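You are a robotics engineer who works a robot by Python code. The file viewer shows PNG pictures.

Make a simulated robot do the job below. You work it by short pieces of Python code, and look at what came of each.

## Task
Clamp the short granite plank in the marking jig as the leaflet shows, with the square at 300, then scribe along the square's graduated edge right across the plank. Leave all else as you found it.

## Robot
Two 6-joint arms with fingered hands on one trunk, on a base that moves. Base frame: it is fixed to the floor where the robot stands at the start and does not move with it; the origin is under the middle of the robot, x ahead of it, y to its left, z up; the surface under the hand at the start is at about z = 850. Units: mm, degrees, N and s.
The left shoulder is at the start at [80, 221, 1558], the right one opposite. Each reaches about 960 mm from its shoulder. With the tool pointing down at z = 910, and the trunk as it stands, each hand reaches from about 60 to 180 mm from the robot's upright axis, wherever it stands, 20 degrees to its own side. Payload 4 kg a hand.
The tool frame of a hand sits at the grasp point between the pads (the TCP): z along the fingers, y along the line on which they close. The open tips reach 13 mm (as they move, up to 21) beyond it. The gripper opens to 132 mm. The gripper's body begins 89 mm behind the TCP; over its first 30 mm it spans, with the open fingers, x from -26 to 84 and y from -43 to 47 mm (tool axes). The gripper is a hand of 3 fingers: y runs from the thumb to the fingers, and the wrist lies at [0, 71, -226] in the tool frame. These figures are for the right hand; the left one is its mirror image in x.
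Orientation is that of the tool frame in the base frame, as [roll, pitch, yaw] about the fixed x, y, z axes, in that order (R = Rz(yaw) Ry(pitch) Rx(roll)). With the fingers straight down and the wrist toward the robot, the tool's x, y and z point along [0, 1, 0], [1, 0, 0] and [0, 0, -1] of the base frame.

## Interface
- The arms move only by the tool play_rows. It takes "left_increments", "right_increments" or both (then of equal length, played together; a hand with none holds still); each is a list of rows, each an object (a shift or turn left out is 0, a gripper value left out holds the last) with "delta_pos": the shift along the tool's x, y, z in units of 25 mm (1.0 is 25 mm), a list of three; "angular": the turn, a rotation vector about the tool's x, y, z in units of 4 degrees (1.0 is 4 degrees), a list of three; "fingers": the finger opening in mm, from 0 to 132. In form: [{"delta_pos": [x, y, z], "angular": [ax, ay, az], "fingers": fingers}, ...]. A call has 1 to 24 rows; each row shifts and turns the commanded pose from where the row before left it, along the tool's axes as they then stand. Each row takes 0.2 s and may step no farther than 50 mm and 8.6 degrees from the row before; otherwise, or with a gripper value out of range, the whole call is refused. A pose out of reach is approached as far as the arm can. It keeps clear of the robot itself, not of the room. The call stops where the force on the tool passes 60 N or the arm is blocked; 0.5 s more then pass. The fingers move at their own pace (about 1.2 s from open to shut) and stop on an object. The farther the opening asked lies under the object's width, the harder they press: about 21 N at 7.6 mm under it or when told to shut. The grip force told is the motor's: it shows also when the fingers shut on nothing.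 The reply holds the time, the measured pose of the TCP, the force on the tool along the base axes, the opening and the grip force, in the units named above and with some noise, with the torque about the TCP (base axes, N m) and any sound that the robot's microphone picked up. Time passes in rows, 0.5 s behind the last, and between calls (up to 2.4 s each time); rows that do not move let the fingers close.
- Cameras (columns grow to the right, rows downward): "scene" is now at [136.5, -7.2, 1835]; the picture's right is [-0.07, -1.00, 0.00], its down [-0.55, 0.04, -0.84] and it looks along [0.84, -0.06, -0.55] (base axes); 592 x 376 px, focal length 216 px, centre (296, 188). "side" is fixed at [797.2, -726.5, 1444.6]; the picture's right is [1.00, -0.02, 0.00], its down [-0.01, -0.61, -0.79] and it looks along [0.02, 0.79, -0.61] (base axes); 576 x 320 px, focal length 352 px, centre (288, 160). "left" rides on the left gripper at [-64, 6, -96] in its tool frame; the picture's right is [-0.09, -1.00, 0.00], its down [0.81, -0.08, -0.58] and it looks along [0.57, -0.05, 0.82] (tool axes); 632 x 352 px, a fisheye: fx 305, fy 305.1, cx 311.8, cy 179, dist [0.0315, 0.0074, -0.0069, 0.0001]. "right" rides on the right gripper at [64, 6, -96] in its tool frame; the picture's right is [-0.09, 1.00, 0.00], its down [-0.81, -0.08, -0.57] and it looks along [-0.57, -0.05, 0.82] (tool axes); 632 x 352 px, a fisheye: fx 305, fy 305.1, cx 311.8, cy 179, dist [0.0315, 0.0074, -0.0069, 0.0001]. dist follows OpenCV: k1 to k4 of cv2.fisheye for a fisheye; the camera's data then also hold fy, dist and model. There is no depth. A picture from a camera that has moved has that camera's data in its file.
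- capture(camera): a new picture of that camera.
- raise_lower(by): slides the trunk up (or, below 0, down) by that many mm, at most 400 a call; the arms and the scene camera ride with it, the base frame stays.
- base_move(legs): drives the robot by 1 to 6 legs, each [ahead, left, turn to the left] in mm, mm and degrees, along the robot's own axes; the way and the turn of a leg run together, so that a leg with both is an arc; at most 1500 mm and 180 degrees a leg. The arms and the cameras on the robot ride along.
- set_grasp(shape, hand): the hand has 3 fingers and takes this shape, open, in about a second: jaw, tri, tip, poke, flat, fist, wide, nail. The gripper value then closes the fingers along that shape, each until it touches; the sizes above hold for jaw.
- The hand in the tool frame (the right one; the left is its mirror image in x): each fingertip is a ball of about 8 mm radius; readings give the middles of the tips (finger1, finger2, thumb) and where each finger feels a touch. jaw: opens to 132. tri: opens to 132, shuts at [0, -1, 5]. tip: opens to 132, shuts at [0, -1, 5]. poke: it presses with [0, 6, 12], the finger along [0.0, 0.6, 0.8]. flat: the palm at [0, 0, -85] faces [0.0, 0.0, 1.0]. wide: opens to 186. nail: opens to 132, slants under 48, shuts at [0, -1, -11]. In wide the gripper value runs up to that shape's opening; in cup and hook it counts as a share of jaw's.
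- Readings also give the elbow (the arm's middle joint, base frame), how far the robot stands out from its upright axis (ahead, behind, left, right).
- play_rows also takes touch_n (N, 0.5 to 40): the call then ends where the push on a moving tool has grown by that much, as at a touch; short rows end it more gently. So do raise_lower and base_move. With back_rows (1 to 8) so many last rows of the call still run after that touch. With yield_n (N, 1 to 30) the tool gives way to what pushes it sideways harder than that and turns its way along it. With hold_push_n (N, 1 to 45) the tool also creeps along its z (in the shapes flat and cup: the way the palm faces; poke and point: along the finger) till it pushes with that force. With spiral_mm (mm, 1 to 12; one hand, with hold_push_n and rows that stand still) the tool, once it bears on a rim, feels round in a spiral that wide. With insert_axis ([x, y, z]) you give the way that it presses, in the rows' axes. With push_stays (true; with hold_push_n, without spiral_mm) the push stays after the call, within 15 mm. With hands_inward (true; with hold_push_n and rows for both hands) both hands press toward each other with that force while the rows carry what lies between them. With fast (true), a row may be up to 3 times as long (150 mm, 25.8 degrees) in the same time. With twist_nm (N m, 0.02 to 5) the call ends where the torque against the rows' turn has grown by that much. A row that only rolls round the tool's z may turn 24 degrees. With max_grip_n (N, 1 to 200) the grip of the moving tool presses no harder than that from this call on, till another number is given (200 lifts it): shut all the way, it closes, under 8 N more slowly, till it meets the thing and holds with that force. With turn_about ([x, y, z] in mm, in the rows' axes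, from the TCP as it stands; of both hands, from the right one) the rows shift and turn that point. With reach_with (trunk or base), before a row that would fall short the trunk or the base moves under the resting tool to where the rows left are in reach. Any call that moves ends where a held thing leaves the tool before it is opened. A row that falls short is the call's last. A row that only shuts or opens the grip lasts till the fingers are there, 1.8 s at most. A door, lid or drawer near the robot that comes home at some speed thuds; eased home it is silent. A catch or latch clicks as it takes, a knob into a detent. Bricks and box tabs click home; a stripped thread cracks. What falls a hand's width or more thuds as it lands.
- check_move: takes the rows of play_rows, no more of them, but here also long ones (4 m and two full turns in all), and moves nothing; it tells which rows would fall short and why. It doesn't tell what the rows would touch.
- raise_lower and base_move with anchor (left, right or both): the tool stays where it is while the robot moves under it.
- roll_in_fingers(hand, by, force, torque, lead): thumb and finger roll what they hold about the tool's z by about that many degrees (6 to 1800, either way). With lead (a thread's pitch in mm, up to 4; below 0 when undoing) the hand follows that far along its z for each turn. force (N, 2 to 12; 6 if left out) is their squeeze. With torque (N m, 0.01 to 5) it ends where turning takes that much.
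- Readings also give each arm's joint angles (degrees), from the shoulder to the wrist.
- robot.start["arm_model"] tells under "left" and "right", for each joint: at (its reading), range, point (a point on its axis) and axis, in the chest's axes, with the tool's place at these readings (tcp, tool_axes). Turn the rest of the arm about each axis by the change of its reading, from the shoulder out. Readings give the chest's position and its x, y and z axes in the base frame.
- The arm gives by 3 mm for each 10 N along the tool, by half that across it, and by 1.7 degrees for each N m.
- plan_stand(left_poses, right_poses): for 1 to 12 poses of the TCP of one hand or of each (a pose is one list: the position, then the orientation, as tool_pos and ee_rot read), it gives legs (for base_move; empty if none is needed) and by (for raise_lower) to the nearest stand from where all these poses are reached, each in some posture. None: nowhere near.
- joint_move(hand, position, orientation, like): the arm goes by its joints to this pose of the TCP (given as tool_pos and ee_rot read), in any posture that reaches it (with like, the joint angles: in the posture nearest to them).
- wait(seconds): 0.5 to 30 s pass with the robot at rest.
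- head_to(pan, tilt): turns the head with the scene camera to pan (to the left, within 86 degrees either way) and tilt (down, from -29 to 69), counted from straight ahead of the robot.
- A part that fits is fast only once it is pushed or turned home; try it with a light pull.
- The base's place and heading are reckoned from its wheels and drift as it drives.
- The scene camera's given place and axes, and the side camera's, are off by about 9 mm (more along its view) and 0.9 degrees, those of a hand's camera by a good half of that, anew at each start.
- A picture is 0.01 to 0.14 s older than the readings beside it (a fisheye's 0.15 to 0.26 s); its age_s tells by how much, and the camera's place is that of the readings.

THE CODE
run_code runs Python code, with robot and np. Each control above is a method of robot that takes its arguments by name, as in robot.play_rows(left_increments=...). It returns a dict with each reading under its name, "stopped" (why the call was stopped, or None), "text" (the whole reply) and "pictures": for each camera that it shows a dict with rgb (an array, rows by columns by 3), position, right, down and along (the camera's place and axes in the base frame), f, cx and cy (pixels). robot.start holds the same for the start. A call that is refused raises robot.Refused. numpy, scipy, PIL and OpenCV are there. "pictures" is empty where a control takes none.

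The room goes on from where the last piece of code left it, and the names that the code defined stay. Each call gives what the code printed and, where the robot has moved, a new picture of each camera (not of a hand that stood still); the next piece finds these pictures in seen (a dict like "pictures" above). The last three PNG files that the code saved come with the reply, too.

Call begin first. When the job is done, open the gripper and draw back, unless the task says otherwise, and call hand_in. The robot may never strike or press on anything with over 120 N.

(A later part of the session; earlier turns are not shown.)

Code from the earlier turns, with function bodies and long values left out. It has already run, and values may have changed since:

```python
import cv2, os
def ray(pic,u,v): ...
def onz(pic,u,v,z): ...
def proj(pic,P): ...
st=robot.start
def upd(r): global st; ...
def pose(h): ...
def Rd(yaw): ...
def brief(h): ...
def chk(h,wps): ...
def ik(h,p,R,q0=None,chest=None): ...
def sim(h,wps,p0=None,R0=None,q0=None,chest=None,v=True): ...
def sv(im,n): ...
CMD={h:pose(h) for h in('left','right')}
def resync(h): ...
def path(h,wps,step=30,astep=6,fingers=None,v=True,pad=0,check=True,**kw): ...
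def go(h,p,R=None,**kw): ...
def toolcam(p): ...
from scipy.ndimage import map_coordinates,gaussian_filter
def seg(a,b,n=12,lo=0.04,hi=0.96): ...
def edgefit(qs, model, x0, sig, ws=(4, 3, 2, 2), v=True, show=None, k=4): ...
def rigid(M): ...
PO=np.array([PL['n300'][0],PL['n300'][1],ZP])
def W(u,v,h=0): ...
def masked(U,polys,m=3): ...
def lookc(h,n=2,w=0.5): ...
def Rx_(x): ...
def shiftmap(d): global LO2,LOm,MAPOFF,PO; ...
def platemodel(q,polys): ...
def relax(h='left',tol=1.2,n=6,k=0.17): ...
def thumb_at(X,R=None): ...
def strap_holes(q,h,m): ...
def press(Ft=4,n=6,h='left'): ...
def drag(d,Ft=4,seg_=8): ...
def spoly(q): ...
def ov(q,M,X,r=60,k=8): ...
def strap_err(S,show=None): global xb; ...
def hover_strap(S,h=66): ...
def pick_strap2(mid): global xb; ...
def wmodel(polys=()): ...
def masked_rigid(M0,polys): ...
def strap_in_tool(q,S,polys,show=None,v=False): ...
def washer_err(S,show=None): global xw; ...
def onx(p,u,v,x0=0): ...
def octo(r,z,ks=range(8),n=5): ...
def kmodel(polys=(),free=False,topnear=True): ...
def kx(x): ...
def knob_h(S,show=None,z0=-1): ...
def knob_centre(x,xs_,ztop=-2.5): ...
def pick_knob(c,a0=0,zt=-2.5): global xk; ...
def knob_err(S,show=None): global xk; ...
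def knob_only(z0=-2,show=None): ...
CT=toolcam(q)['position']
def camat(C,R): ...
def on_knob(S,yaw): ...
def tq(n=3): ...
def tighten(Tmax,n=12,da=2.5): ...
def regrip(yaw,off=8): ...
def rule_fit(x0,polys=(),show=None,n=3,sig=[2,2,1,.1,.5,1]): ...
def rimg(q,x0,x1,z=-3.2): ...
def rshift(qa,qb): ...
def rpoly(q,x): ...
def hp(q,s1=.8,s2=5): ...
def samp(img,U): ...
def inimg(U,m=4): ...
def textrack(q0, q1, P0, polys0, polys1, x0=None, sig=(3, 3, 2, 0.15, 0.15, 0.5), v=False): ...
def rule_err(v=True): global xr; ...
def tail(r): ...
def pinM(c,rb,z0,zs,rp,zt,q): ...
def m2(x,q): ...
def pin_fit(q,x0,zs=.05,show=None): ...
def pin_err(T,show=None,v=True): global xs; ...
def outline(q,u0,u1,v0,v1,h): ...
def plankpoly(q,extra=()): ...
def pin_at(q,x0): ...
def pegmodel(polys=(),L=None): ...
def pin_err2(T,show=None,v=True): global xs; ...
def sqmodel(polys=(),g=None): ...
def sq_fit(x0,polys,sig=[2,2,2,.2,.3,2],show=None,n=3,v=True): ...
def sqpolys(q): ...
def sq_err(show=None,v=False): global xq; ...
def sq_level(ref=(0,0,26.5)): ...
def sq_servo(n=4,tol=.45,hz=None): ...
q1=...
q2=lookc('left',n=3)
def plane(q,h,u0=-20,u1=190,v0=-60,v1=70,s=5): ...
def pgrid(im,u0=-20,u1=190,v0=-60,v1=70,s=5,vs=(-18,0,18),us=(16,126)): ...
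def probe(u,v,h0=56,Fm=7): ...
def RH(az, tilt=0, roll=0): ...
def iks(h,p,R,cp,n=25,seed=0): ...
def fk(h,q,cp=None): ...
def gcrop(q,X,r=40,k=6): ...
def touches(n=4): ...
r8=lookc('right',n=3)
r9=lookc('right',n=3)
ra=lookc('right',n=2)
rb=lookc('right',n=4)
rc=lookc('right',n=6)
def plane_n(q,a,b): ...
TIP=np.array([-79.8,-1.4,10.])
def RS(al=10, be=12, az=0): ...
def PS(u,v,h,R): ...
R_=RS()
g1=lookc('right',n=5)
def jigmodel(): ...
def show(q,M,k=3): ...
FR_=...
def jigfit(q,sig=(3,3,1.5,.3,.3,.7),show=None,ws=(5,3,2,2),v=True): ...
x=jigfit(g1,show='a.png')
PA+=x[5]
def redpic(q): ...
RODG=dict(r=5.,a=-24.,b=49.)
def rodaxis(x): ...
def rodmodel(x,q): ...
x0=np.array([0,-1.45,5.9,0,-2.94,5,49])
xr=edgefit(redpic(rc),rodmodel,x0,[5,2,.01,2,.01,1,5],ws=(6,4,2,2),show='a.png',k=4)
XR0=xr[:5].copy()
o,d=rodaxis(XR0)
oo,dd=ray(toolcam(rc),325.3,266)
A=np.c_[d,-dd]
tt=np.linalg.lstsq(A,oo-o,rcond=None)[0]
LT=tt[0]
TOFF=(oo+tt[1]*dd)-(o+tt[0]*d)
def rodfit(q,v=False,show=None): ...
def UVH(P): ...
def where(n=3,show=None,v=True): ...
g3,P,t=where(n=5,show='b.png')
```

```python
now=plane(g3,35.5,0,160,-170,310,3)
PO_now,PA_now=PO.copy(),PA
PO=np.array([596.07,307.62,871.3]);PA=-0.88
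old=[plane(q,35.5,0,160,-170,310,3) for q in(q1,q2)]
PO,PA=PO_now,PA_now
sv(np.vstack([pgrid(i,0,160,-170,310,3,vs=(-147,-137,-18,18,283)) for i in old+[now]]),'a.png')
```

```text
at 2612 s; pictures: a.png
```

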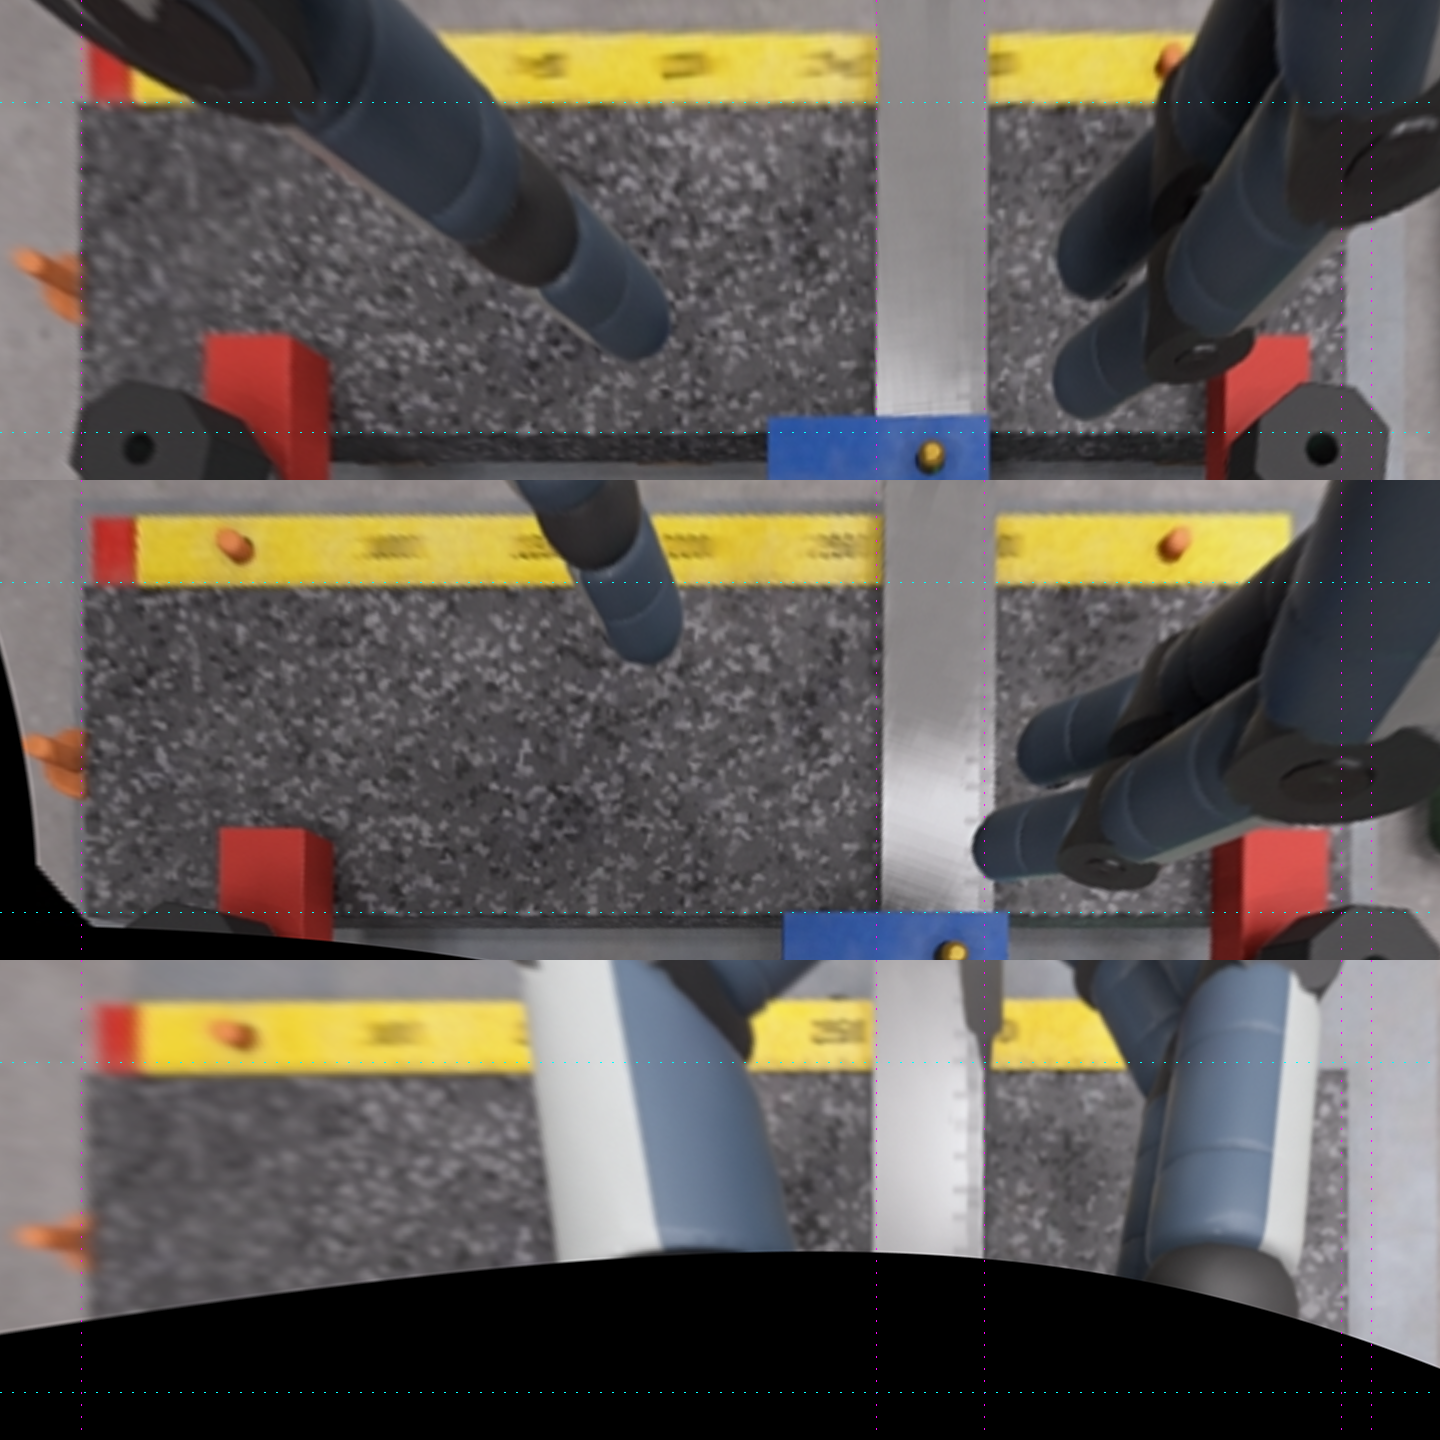

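```python
def jigmodel():
    L=[seg(W(16,-85,35.5),W(16,-22,35.5),10),seg(W(126,-135,35.5),W(126,-22,35.5),24),seg(W(126,22,35.5),W(126,200,35.5),24),
       seg(W(16,55,35.5),W(16,190,35.5),10),seg(W(18,-18,36.5),W(180,-18,36.5),40),seg(W(18,18,38.5),W(180,18,38.5),30),seg(W(45,-137.5,35.5),W(122,-137.5,35.5),6),
       seg(W(14,-17.5,50),W(14,49,50),10),seg(W(-14,-17.5,50),W(14,-17.5,50),5),seg(W(-14,49,50),W(14,49,50),5)]
    return np.vstack(L)
def tipto(u,v,h,step=2,pad=2,**kw):
    return path('right',[(PS(u,v,h,R_),R_)],step=step,pad=pad,v=False,check=False,**kw)
def Fm(t=1.0):
    upd(robot.wait(seconds=t));return np.array(st['right_mean force'])
F0=np.mean([Fm(1.5) for i in range(3)],0);print(F0)
tipto(119,-19.5,42);g4,P,t=where(n=4)
sv(gcrop(toolcam(g4),TIP,r=45,k=10),'a.png')
```

```text
[ 0.03  0.11 -0.48]
tip seen [120.38 -20.15  40.11] cmd [119.  -19.5  42. ] meas [119.49 -20.74  42.84] | rod [ 3.26 -1.41  7.06 -0.75 -1.51] tip [-80.72  -1.09   9.23] | jig [-2.09  0.1   1.58 -1.2   0.12 -0.32] F [0.15, 0.1, -0.39]
at 2619 s; pictures: scene, right, side, a.png
```

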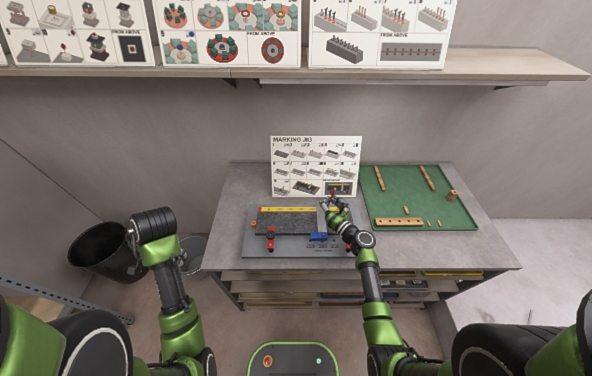

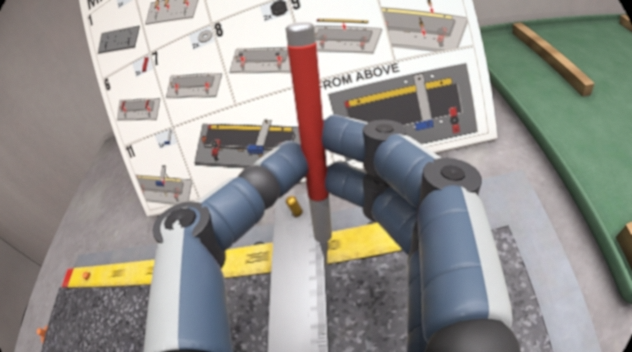

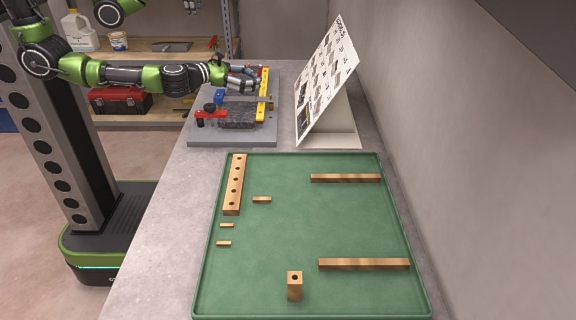

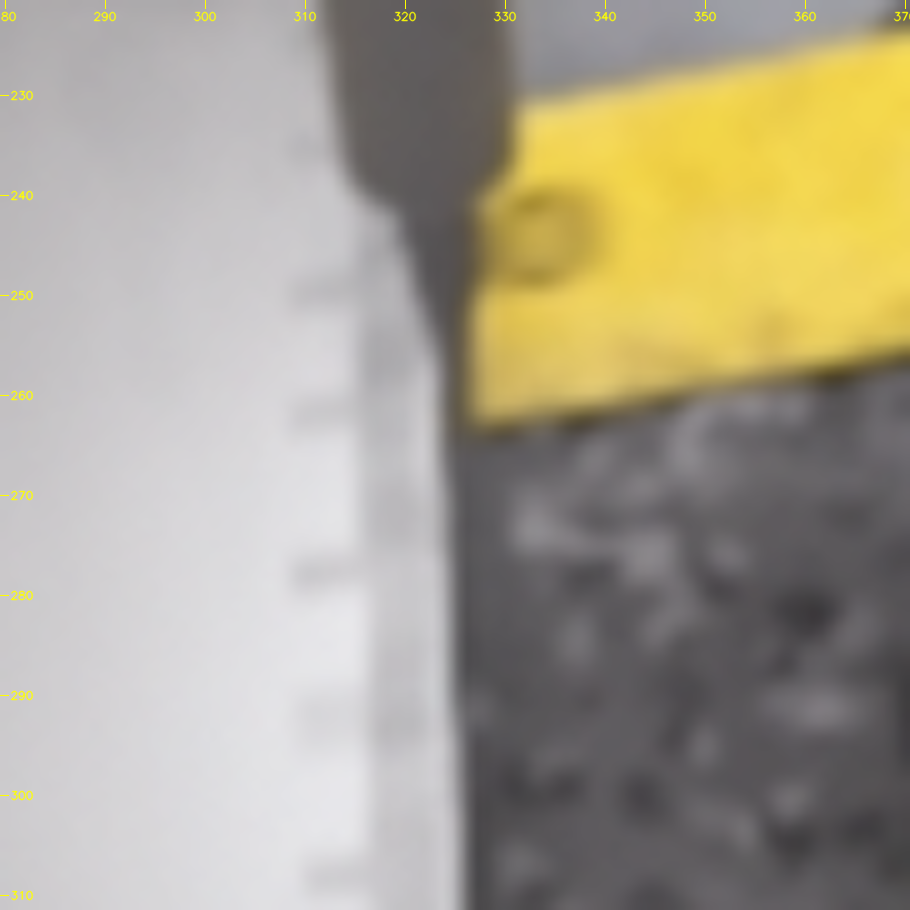

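```python
h=42.
for i in range(14):
    h-=0.7;tipto(119,-19.7,h,pad=4);F=np.array(st['right_mean force'])-F0
    m=UVH(pose('right')[0]+pose('right')[1]@TIP);print(round(h,1),m,F)
    if F[2]>0.9:break
g5,P,t=where(n=4)
sv(gcrop(toolcam(g5),TIP,r=45,k=10),'a.png')
```

```text
41.3 [118.69 -21.06  42.24] [-0.44 -0.05  0.18]
40.6 [118.59 -21.16  39.64] [-0.07 -0.    0.04]
39.9 [119.99 -21.13  39.44] [-0.04 -0.42 -0.35]
39.2 [120.89 -20.72  39.24] [ 0.12 -0.49  0.05]
38.5 [120.89 -20.72  39.24] [ 0.01 -0.03 -0.13]
37.8 [120.08 -20.63  37.94] [ 0.28 -0.18 -0.23]
37.1 [119.39 -20.95  36.94] [-0.08 -0.28 -0.09]
36.4 [119.39 -20.95  37.04] [-0.41 -0.3  -0.19]
35.7 [119.78 -20.54  34.24] [ 0.   -0.01  0.21]
35.0 [119.78 -20.54  34.34] [ 0.17 -0.35 -0.04]
34.3 [119.48 -20.54  34.04] [ 0.08 -0.44  0.03]
33.6 [119.86 -21.47  34.82] [ 0.3  -0.33  3.  ]
tip seen [120.93 -19.08  31.8 ] cmd [119.  -19.7  33.6] meas [119.76 -21.47  34.72] | rod [ 3.4  -1.39  6.7  -0.34 -1.7 ] tip [-80.57  -1.68   9.15] | jig [-2.56 -0.84  1.93 -1.    0.12 -0.2 ] F [0.01, -0.6, 2.94]
at 2632 s; pictures: scene, right, side, a.png
```

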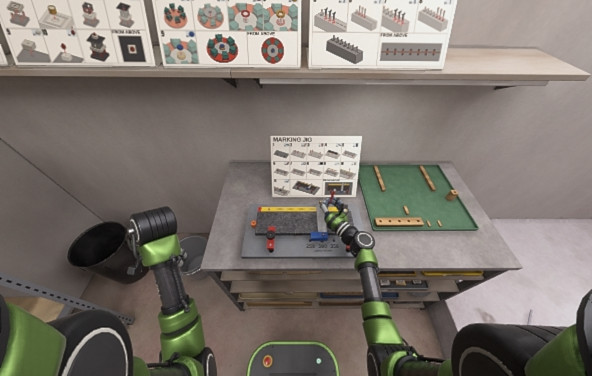

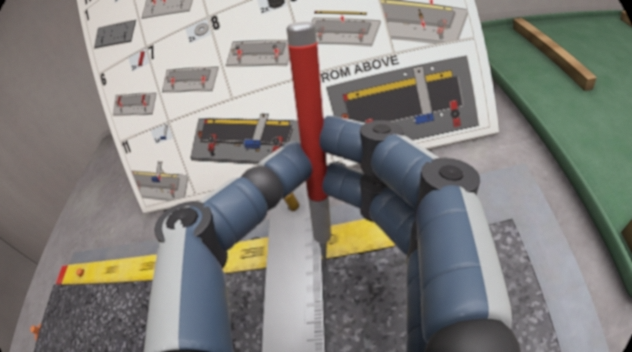

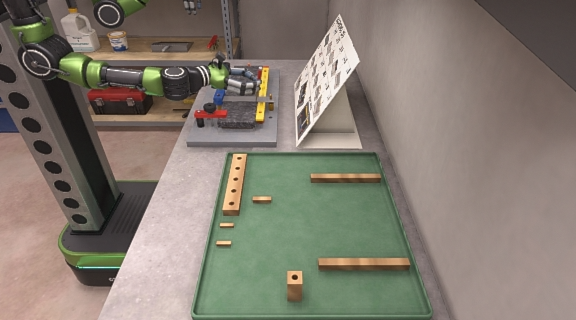

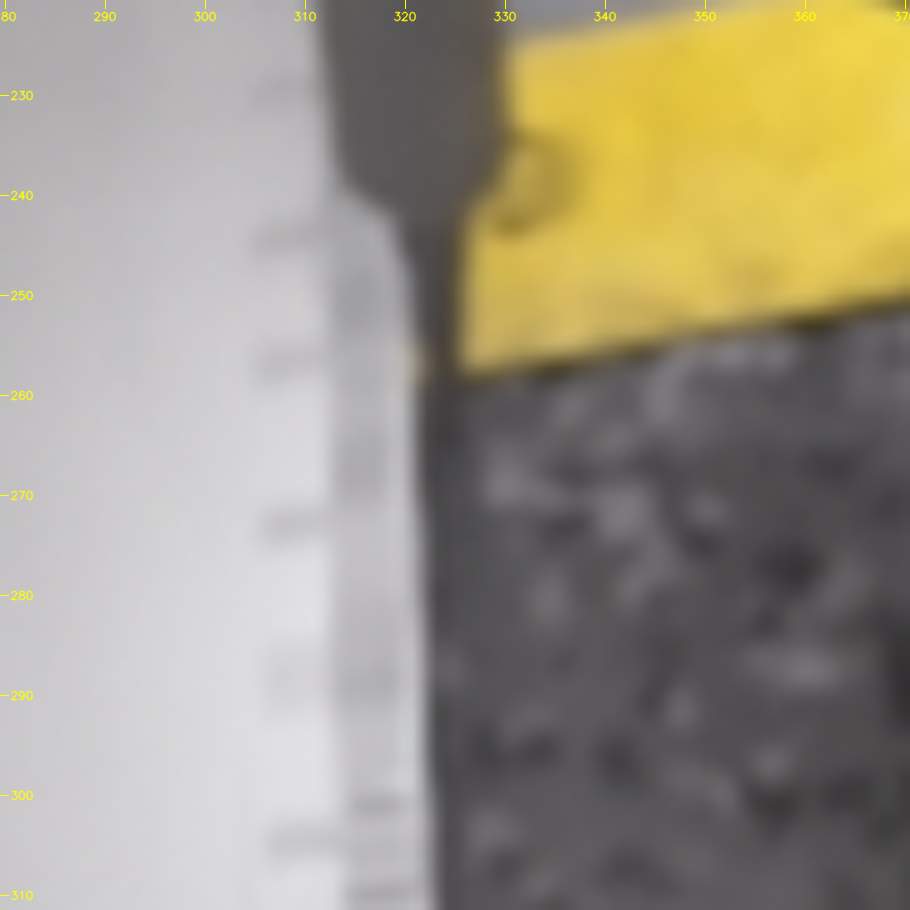

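```python
touches(4);print(brief('right'))
f=lambda q:cv2.resize(q['rgb'][10:290,200:440],None,fx=4,fy=4,interpolation=cv2.INTER_CUBIC)
g6=lookc('right',n=3)
sv(np.hstack([f(g4),f(g6)]),'a.png')
```

```text
[[11.8, 4.8, 4.0], [-12.3, 4.4, 3.9], [-0.1, -5.0, 2.7]] [[12.5, 8.3, 3.7], [-12.4, 8.2, 3.2], [0.5, -9.3, 2.9]] [0.12, -0.44, 3.52] 4.8
right: t=2634.5 pos=[721.0, 282.4, 983.9] rot=[-135.4, -72.6, -44.1] F=[0.6, -0.2, 2.0] T=[0.01, -0.01, -0.04] w=4.8 gf=20.9 q=[2.1, -2.2, 0.0, 86.6, 93.5, -44.0, 11.0] stop=None
at 2635 s; pictures: scene, side, a.png
```

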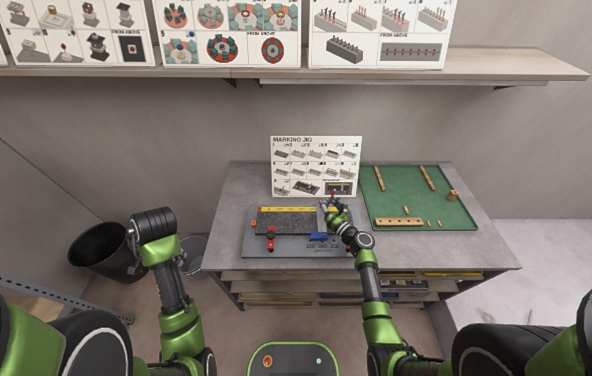

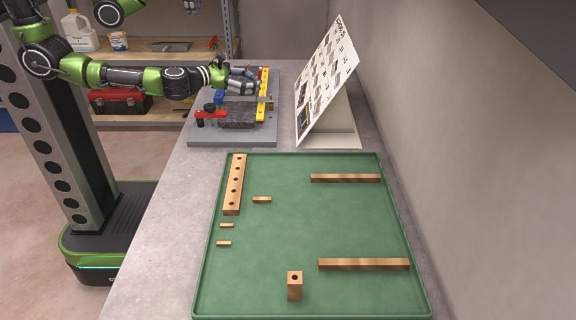

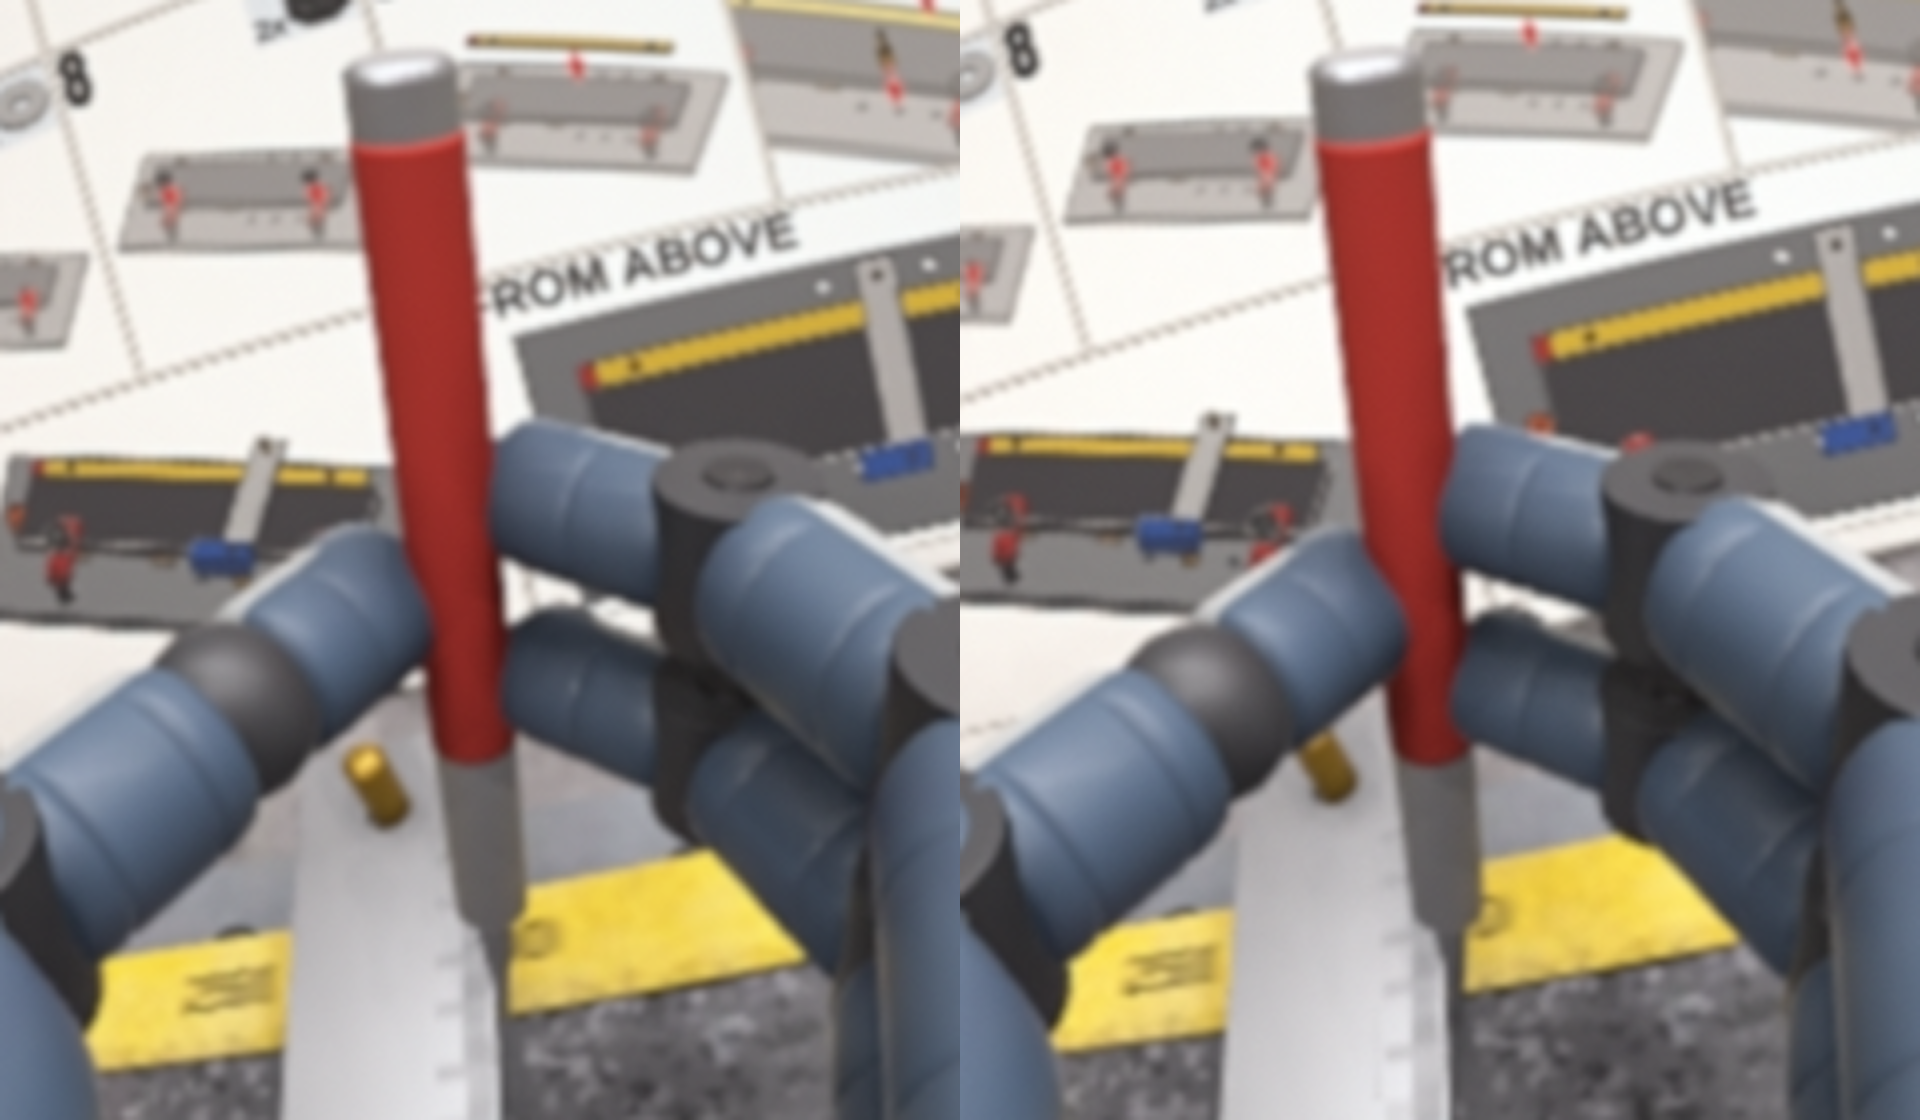

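```python
def patchshift(q0,q1,c,r=12):
    a=cv2.getRectSubPix(q0['rgb'],(2*r+1,2*r+1),c).astype(np.float32);b=cv2.getRectSubPix(q1['rgb'],(2*r+17,2*r+17),c).astype(np.float32)
    k=4;a=cv2.resize(a,None,fx=k,fy=k,interpolation=cv2.INTER_CUBIC);b=cv2.resize(b,None,fx=k,fy=k,interpolation=cv2.INTER_CUBIC)
    m=cv2.matchTemplate(b,a,cv2.TM_CCOEFF_NORMED);y,x=np.unravel_index(m.argmax(),m.shape);return (round(x/k-8,2),round(y/k-8,2))
SPOT=dict(f1=(384.,140.),f2=(376.,192.),th=(258.,185.),cap=(302.,42.),ring=(319.,199.))
def gripstate(q,q0=None):
    q0=q0 or g4
    print({n:tuple(float(a) for a in patchshift(q0,q,c,7 if n in('ring','cap') else 11)) for n,c in SPOT.items()})
upd(robot.wait(seconds=4));g7=lookc('right',n=3)
for q in(r8,rc,g1,g3,g5,g6,g7):gripstate(q)
touches(2)
```

```text
{'f1': (1.25, 0.0), 'f2': (1.25, -1.0), 'th': (0.25, 1.0), 'cap': (2.25, 0.25), 'ring': (1.25, -0.5)}
{'f1': (-1.0, 0.25), 'f2': (-0.25, -0.5), 'th': (-1.0, -0.5), 'cap': (-0.5, 0.0), 'ring': (-0.25, -0.25)}
{'f1': (-0.25, 0.0), 'f2': (-0.25, 0.0), 'th': (-0.25, -0.75), 'cap': (0.0, 0.0), 'ring': (0.25, 0.0)}
{'f1': (0.0, 0.0), 'f2': (0.0, 0.0), 'th': (0.0, 0.0), 'cap': (0.0, 0.0), 'ring': (0.0, 0.0)}
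{'f1': (-2.75, 0.5), 'f2': (-2.5, 0.25), 'th': (3.25, 0.75), 'cap': (1.5, -0.25), 'ring': (-0.5, 0.5)}
{'f1': (-2.75, 0.5), 'f2': (-2.5, 0.25), 'th': (3.25, 1.0), 'cap': (1.25, -0.5), 'ring': (-0.75, 0.5)}
{'f1': (-2.75, 0.5), 'f2': (-2.75, 0.5), 'th': (3.0, 0.75), 'cap': (2.5, -1.0), 'ring': (-0.75, 0.75)}
[[12.0, 4.8, 4.6], [-11.3, 4.4, 3.6], [0.1, -5.2, 2.9]] [[12.5, 8.3, 3.7], [-12.4, 8.2, 3.2], [0.5, -9.3, 2.9]] [0.7, -0.56, 3.0] 4.8
at 2640 s; pictures: scene, side
```

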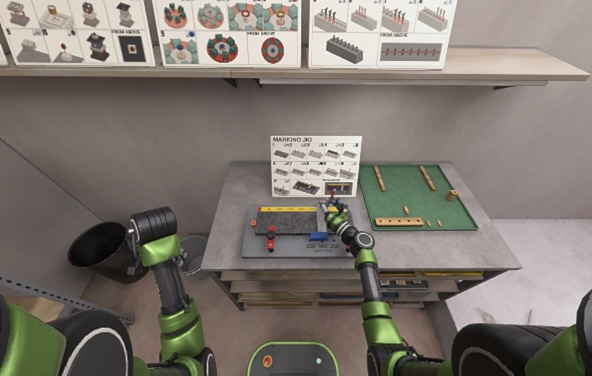

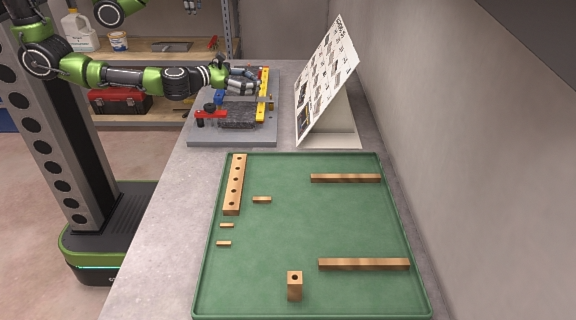

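```python
def stp(u,v,h,pad=3,step=2):
    tipto(u,v,h,pad=pad,step=step);F=np.array(st['right_mean force'])-F0
    m=UVH(pose('right')[0]+pose('right')[1]@TIP);print((round(u,1),round(v,1),round(h,1)),m,F,st['stopped'] or '');return F
for u,v in((120,-19.2),(121,-18.7),(122,-18.2),(123,-17.7)):
    F=stp(u,v,33.6)
g8,P,t=where(n=4);gripstate(g8)
sv(gcrop(toolcam(g8),TIP,r=45,k=10),'a.png')
```

```text
(120, -19.2, 33.6) [120.97 -19.52  33.84] [ 0.13 -0.34  2.75] 
(121, -18.7, 33.6) [121.52 -19.16  34.67] [-0.31 -0.31  1.66] 
(122, -18.2, 33.6) [122.98 -17.88  34.02] [-0.37 -0.88  0.59] 
(123, -17.7, 33.6) [123.67 -17.46  33.92] [-0.42 -0.64  0.66] 
tip seen [124.28 -16.93  30.2 ] cmd [123.  -17.7  33.6] meas [123.77 -17.46  33.92] | rod [ 3.42 -1.41  6.39 -1.04 -0.63] tip [-80.57  -0.68   7.28] | jig [-3.75 -0.98  3.17 -0.78 -0.1  -0.23] F [-0.42, -0.36, -0.25]
{'f1': (-3.0, 0.5), 'f2': (-2.5, 0.75), 'th': (3.5, 1.0), 'cap': (-0.5, -0.75), 'ring': (0.0, 1.25)}
at 2645 s; pictures: scene, right, side, a.png
```

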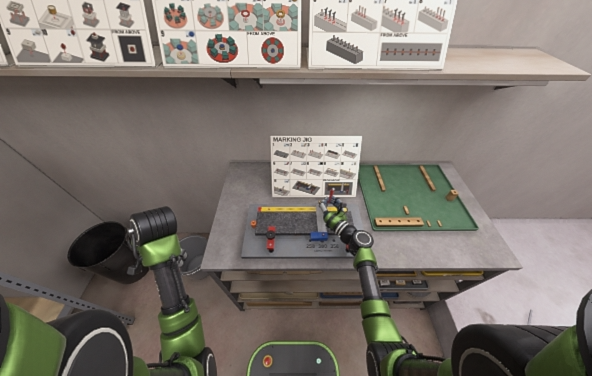

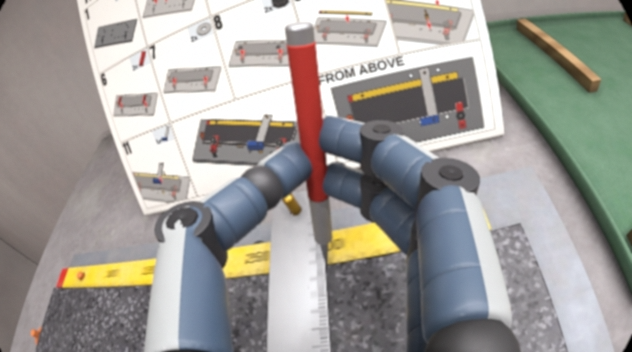

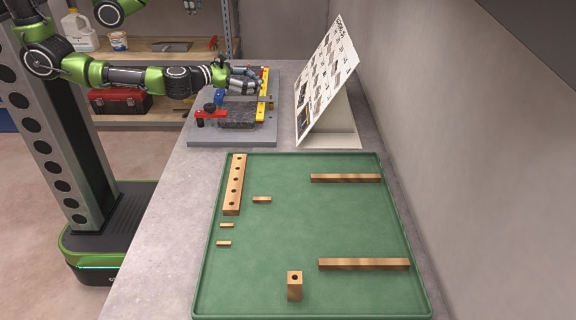

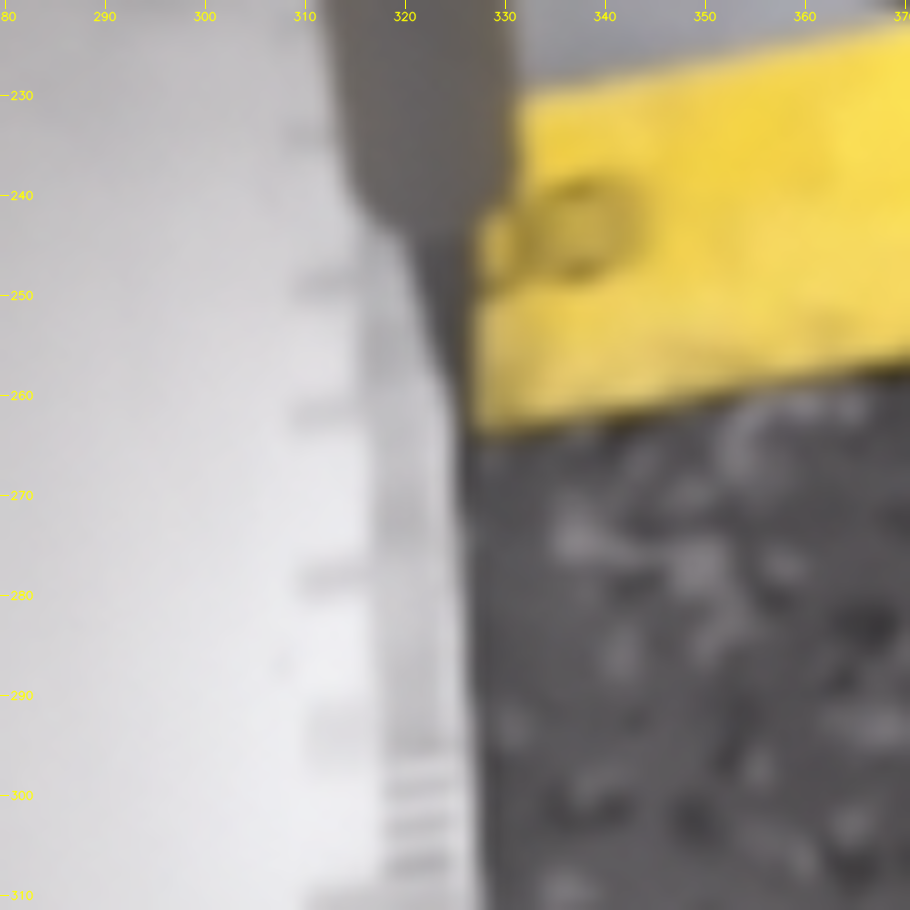

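```python
def PL_(q,h=35.5):return plane(q,h,70,190,-70,60,5)
ims=[PL_(q) for q in(g4,g7,g8)]
# register on the plank grain right of the blade
def reg(a,b):
    t=a[400:560,480:600].astype(np.float32).mean(2);m=cv2.matchTemplate(b[360:600,440:640].astype(np.float32).mean(2),t,cv2.TM_CCOEFF_NORMED);y,x=np.unravel_index(m.argmax(),m.shape);return x-40,y-40,m.max()
out=[]
for q,im in zip((g4,g7,g8),ims):
    dx,dy,c=reg(ims[0],im);print(dx,dy,c);out.append(pgrid(np.roll(im,(-dy,-dx),(0,1)),70,190,-70,60,5))
sv(np.hstack(out),'a.png')
```

```text
0 0 1.0
Traceback (most recent call last):
  File "code257", line 8, in <module>
    dx,dy,c=reg(ims[0],im);print(dx,dy,c);out.append(pgrid(np.roll(im,(-dy,-dx),(0,1)),70,190,-70,60,5))
                                                     ~~~~~^^^^^^^^^^^^^^^^^^^^^^^^^^^^^^^^^^^^^^^^^^^^^
  File "code227", line 14, in pgrid
    for x in range(0,im.shape[1],12):im[y,x:x+2]=(0,255,255)
                                     ~~^^^^^^^^^
IndexError: index 870 is out of bounds for axis 0 with size 600
at 2645 s; pictures: none, as the robot has not moved
```

```python
out=[]
for q,im in zip((g4,g7,g8),ims):
    dx,dy,c=reg(ims[0],im);print(dx,dy,c);out.append(pgrid(np.roll(im,(-dy,-dx),(0,1)),70,190,-70,60,5,us=(126,)))
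sv(np.hstack(out),'a.png')
```

```text
0 0 1.0
4 1 0.97855306
7 4 0.8074888
at 2645 s; pictures: a.png
```

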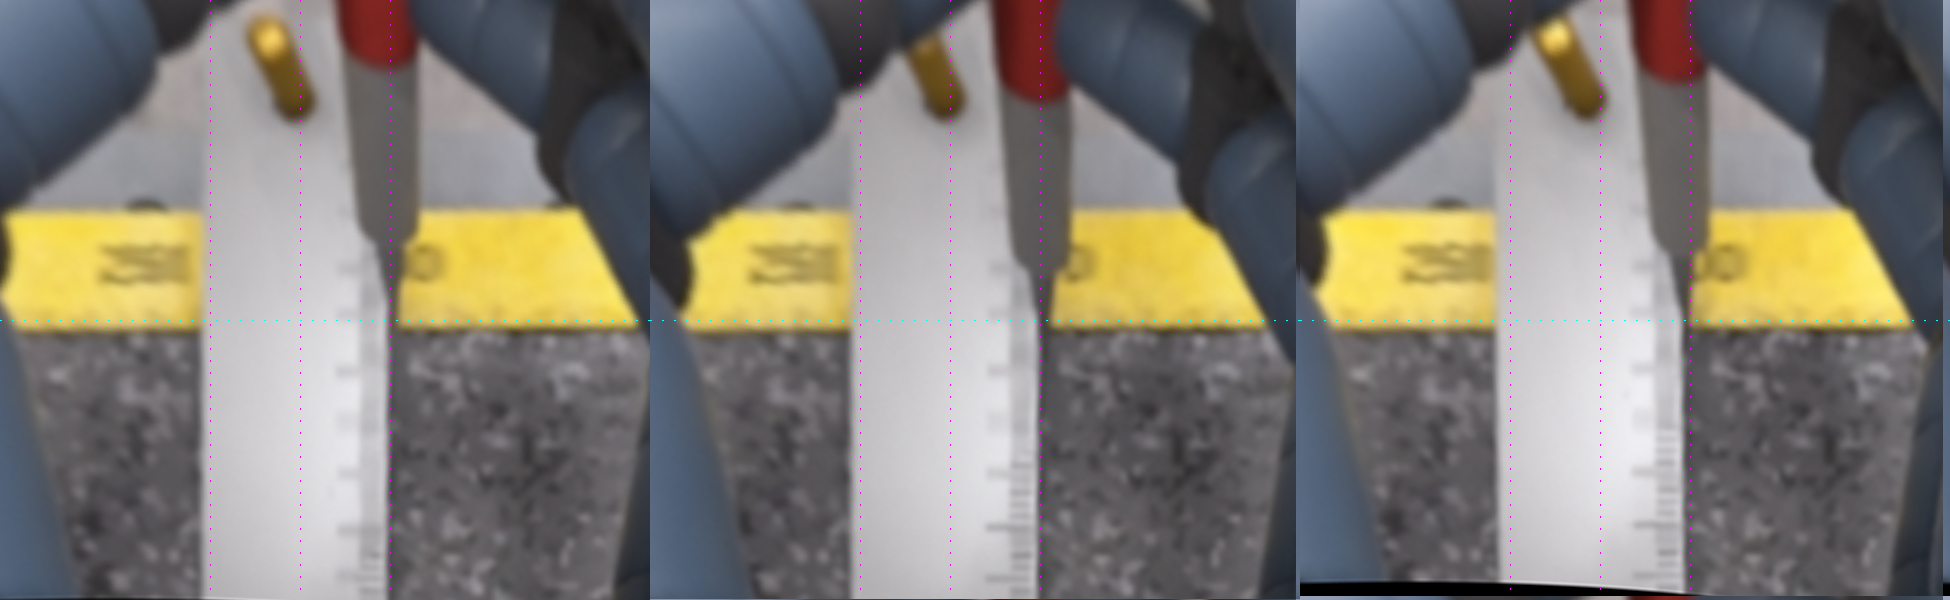

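```python
stp(122,-19,36);stp(121,-20.5,42)
g9,P,t=where(n=4);gripstate(g9);touches(2)
def reg(a,b):
    t=a[350:480,460:600].astype(np.float32).mean(2);m=cv2.matchTemplate(b[310:520,420:640].astype(np.float32).mean(2),t,cv2.TM_CCOEFF_NORMED);y,x=np.unravel_index(m.argmax(),m.shape);return x-40,y-40,m.max()
def cmp(qs):
    ims=[PL_(q) for q in qs];out=[]
    for im in ims:
        dx,dy,c=reg(ims[0],im);im=np.roll(im,(-dy,-dx),(0,1));g=im.astype(float).mean(2)
        e=[]
        for rows in(slice(340,380),slice(460,500)):
            p=g[rows].mean(0);d=np.gradient(gaussian_filter(p,2));e+= [70-(170+d[170:240].argmax())/5,70-(360+d[360:420].argmin())/5]
        print(dx,dy,round(c,2),np.round(np.array(e)-10,1));out.append(pgrid(im,70,190,-70,60,5,us=(126,)))
    sv(np.hstack(out),'a.png')
cmp([g4,g8,g9])
```

```text
(122, -19, 36) [123.14 -17.6   35.17] [-0.05  0.14 -0.  ] 
(121, -20.5, 42) [122.59 -20.81  41.47] [ 0.19 -0.03 -0.32] 
tip seen [123.6  -20.45  37.  ] cmd [121.  -20.5  42. ] meas [122.59 -20.71  41.47] | rod [ 3.28 -1.44  6.56 -0.52 -1.18] tip [-80.71  -1.48   8.24] | jig [-3.7   0.27  4.09 -0.96 -0.13 -0.23] F [-0.1, -0.44, -0.11]
{'f1': (-2.75, 0.5), 'f2': (-2.75, 0.5), 'th': (3.0, 0.75), 'cap': (0.0, 0.0), 'ring': (-0.5, 1.0)}
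[[12.4, 3.9, 4.0], [-12.0, 5.0, 3.8], [-0.5, -4.8, 3.1]] [[12.5, 8.3, 3.7], [-12.4, 8.2, 3.2], [0.5, -9.3, 2.9]] [-0.19, 0.0, -0.09] 4.8
0 0 1.0 [ 19.6 -17.4  19.6 -17.4]
9 4 0.87 [ 21.2 -15.8  21.  -16.2]
3 2 0.97 [ 21.6 -15.6  21.4 -15.8]
at 2649 s; pictures: scene, right, side, a.png
```

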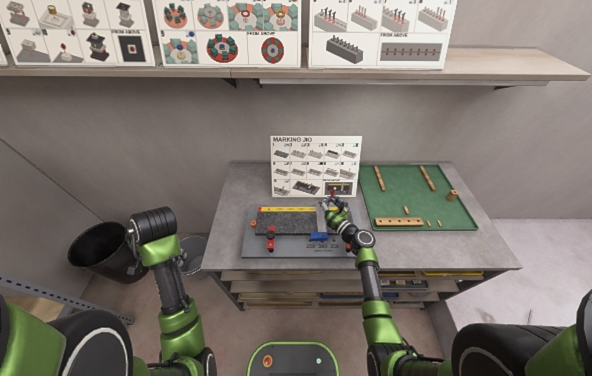

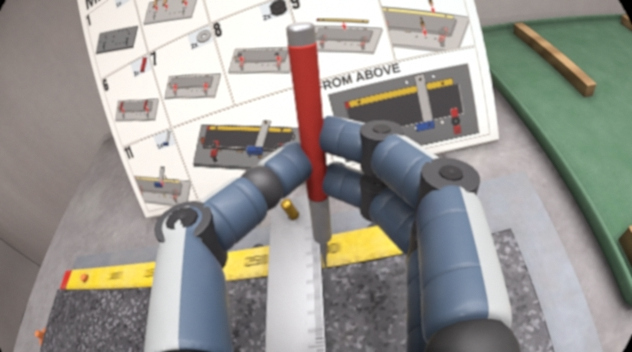

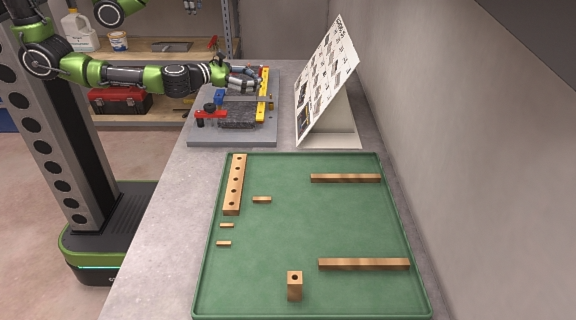

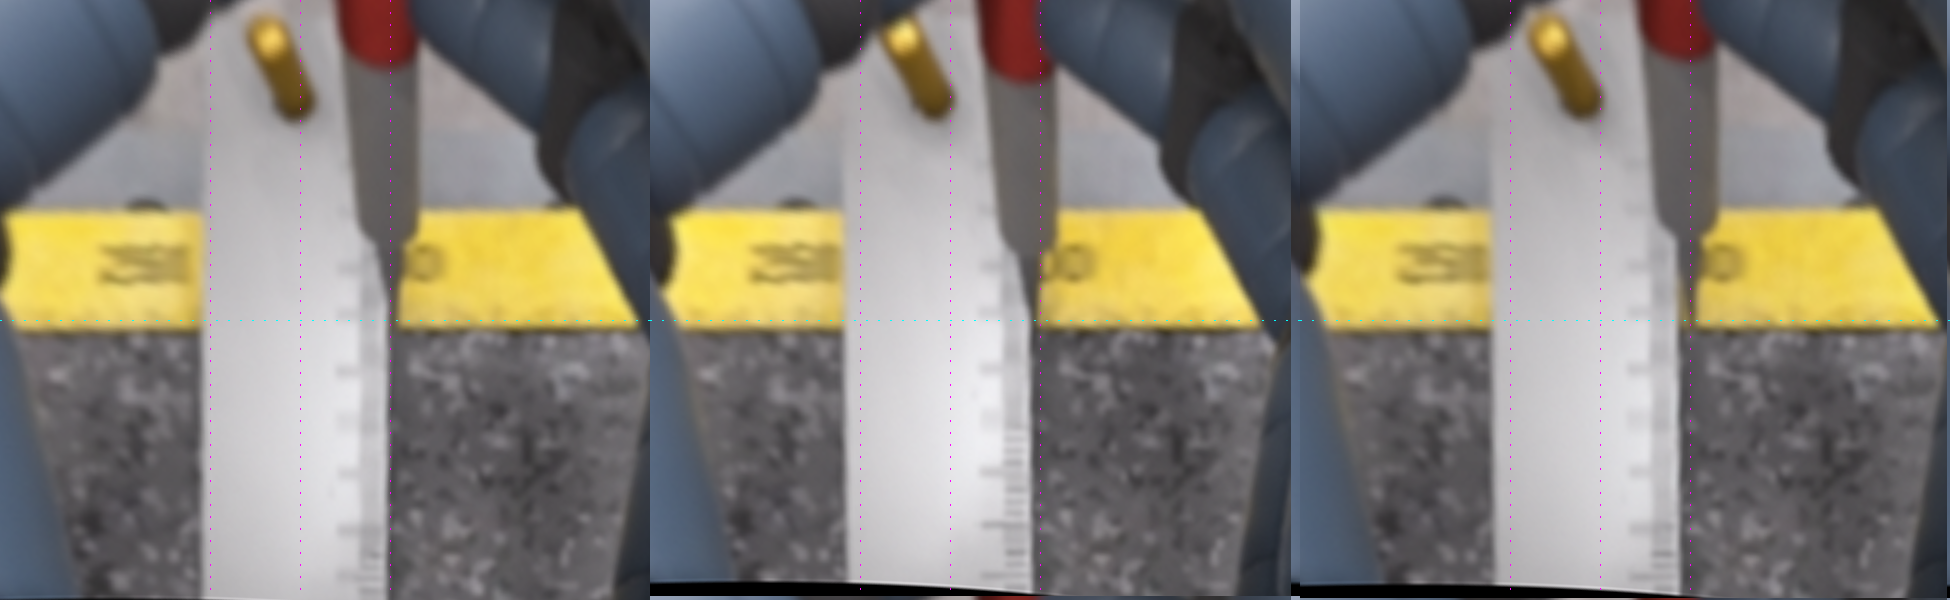

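```python
path('right',[(PS(115,-25,75,R_),R_),(PS(60,-130,140,R_),R_)],step=12)
def LH(az,tilt):
    # left hand: fingers point toward azimuth az, 'tilt' degrees from straight down; camera on the upper side
    a=np.radians(az);t=np.radians(tilt);z=np.array([np.cos(a)*np.sin(t),np.sin(a)*np.sin(t),-np.cos(t)])
    x=-np.array([np.cos(a)*np.cos(t),np.sin(a)*np.cos(t),np.sin(t)]);return np.c_[x,np.cross(z,x),z]
cp=np.array(st['chest position']);print(cp,st['left_joint angles'])
for az in(-90,-70,-55):
    for tilt in(50,60):
        R=LH(az,tilt);p=W(70,12,56)
        print(az,tilt,np.round(UVH(p+R@[0,71,-226])),np.round(UVH(p+R@CT)),[np.round(q).astype(int).tolist() for q in iks('left',p,R,cp)])
for yaw in(0,-30,-60,-90):
    print(yaw,[np.round(q).astype(int).tolist() for q in iks('left',W(110,0,110),Rd(yaw),cp)])
```

```text
right: t=2652.2 pos=[659.5, 175.8, 1088.6] rot=[-135.6, -72.5, -43.9] F=[-0.1, 0.8, -1.0] T=[0.01, -0.02, -0.05] w=4.8 gf=20.9 q=[22.2, -8.4, 0.0, 110.6, 82.3, -65.1, 31.6] stop=None
[  64.7  449.  1464.7] [18.8, -4.3, 0.0, 135.8, -36.0, -105.9, -136.7]
-90 50 [138. 186. 201.] [ 82.  46. 180.] []
-90 60 [138. 209. 169.] [ 82.  67. 172.] []
-70 50 [ 74. 199. 201.] [ 70.  48. 180.] [[-16, 29, 0, 54, 59, -97, 16], [-16, 29, 0, 54, -121, 97, -164]]
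-70 60 [ 66. 220. 169.] [ 62.  68. 172.] [[-14, 28, 0, 50, 66, -95, 5]]
-55 50 [ 26. 194. 201.] [ 60.  47. 180.] [[-18, 20, 0, 68, 61, -84, 29], [-18, 20, 0, 68, -119, 84, -151]]
-55 60 [ 12. 212. 169.] [ 48.  64. 172.] [[-16, 18, 0, 66, 68, -81, 17], [-16, 18, 0, 66, -112, 81, -163]]
0 []
-30 [[-38, 55, 0, 28, 141, 90, 100], [-38, 55, 0, 29, -39, -90, -80]]
-60 [[-38, 43, 0, 51, 143, 79, 70], [-38, 43, 0, 51, -37, -79, -110]]
-90 [[-35, 37, 0, 62, -24, -67, -142], [-35, 37, 0, 62, 156, 67, 38]]
at 2652 s; pictures: scene, right, side
```

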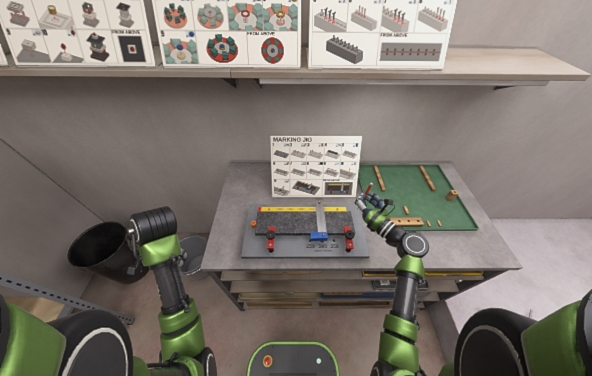

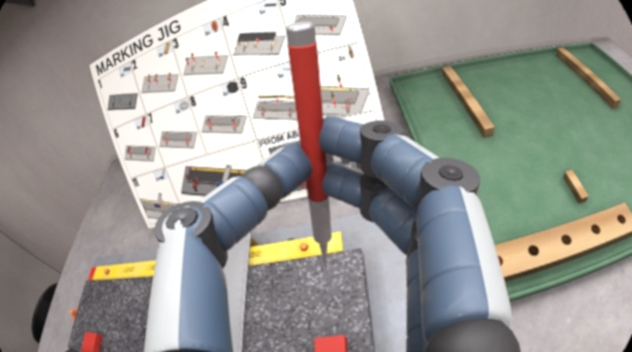

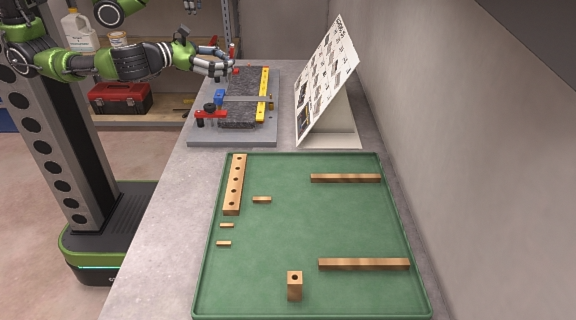

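```python
resync('left')
RL=LH(-60,58)
def jway(h,pT,RT,guess,n=8,v=True):
    q0=np.array(st[h+'_joint angles']);qT,e=ik(h,pT,RT,guess);print(qT,e);wps=[]
    for t in np.linspace(0,1,n+1)[1:]:
        q=q0+(qT-q0)*t;p,R=fk(h,q);wps.append((p,R))
        if v:print(np.round(p),np.round(R[:,2],2),np.round(R[:,0],2),np.round(p+R@[0,71,-226]))
    wps[-1]=(np.array(pT,float),RT)
    return wps
wl=jway('left',W(60,110,200),RL,[-16,21,0,61,67,-86,13])
print(sim('left',wl,v=False));print(chk('left',wl))
```

```text
[  -3.11   16.04    0.     93.26   69.98 -107.01   36.07] 0.049192308062938575
[ 511.  767. 1043.] [ 0.22 -0.23 -0.95] [ 0.97 -0.04  0.24] [ 453.  751. 1272.]
[ 568.  704. 1042.] [ 0.38 -0.44 -0.81] [0.92 0.19 0.33] [ 482.  741. 1259.]
[ 612.  645. 1051.] [ 0.5  -0.59 -0.64] [0.86 0.44 0.26] [ 509.  729. 1247.]
[ 644.  594. 1063.] [ 0.57 -0.66 -0.49] [0.77 0.64 0.03] [ 535.  715. 1235.]
[ 666.  550. 1072.] [ 0.62 -0.68 -0.4 ] [ 0.62  0.73 -0.28] [ 559.  698. 1223.]
[ 676.  511. 1074.] [ 0.63 -0.68 -0.39] [ 0.39  0.7  -0.59] [ 582.  679. 1212.]
[ 673.  472. 1072.] [ 0.57 -0.69 -0.45] [ 0.08  0.59 -0.8 ] [ 603.  658. 1201.]
[ 656.  433. 1071.] [ 0.42 -0.73 -0.53] [-0.27  0.46 -0.85] [ 622.  635. 1191.]
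(np.float64(0.060873812112911534), array([  -3.11,   16.05,    0.  ,   93.26,   69.98, -107.01,   36.06]))
every row is in reach
left fingertips at the last pose, as now bent (base frame): [[696.0, 443.0, 1080.0], [690.0, 454.0, 1059.0], [626.0, 411.0, 1070.0]]
at 2652 s; pictures: scene, side
```

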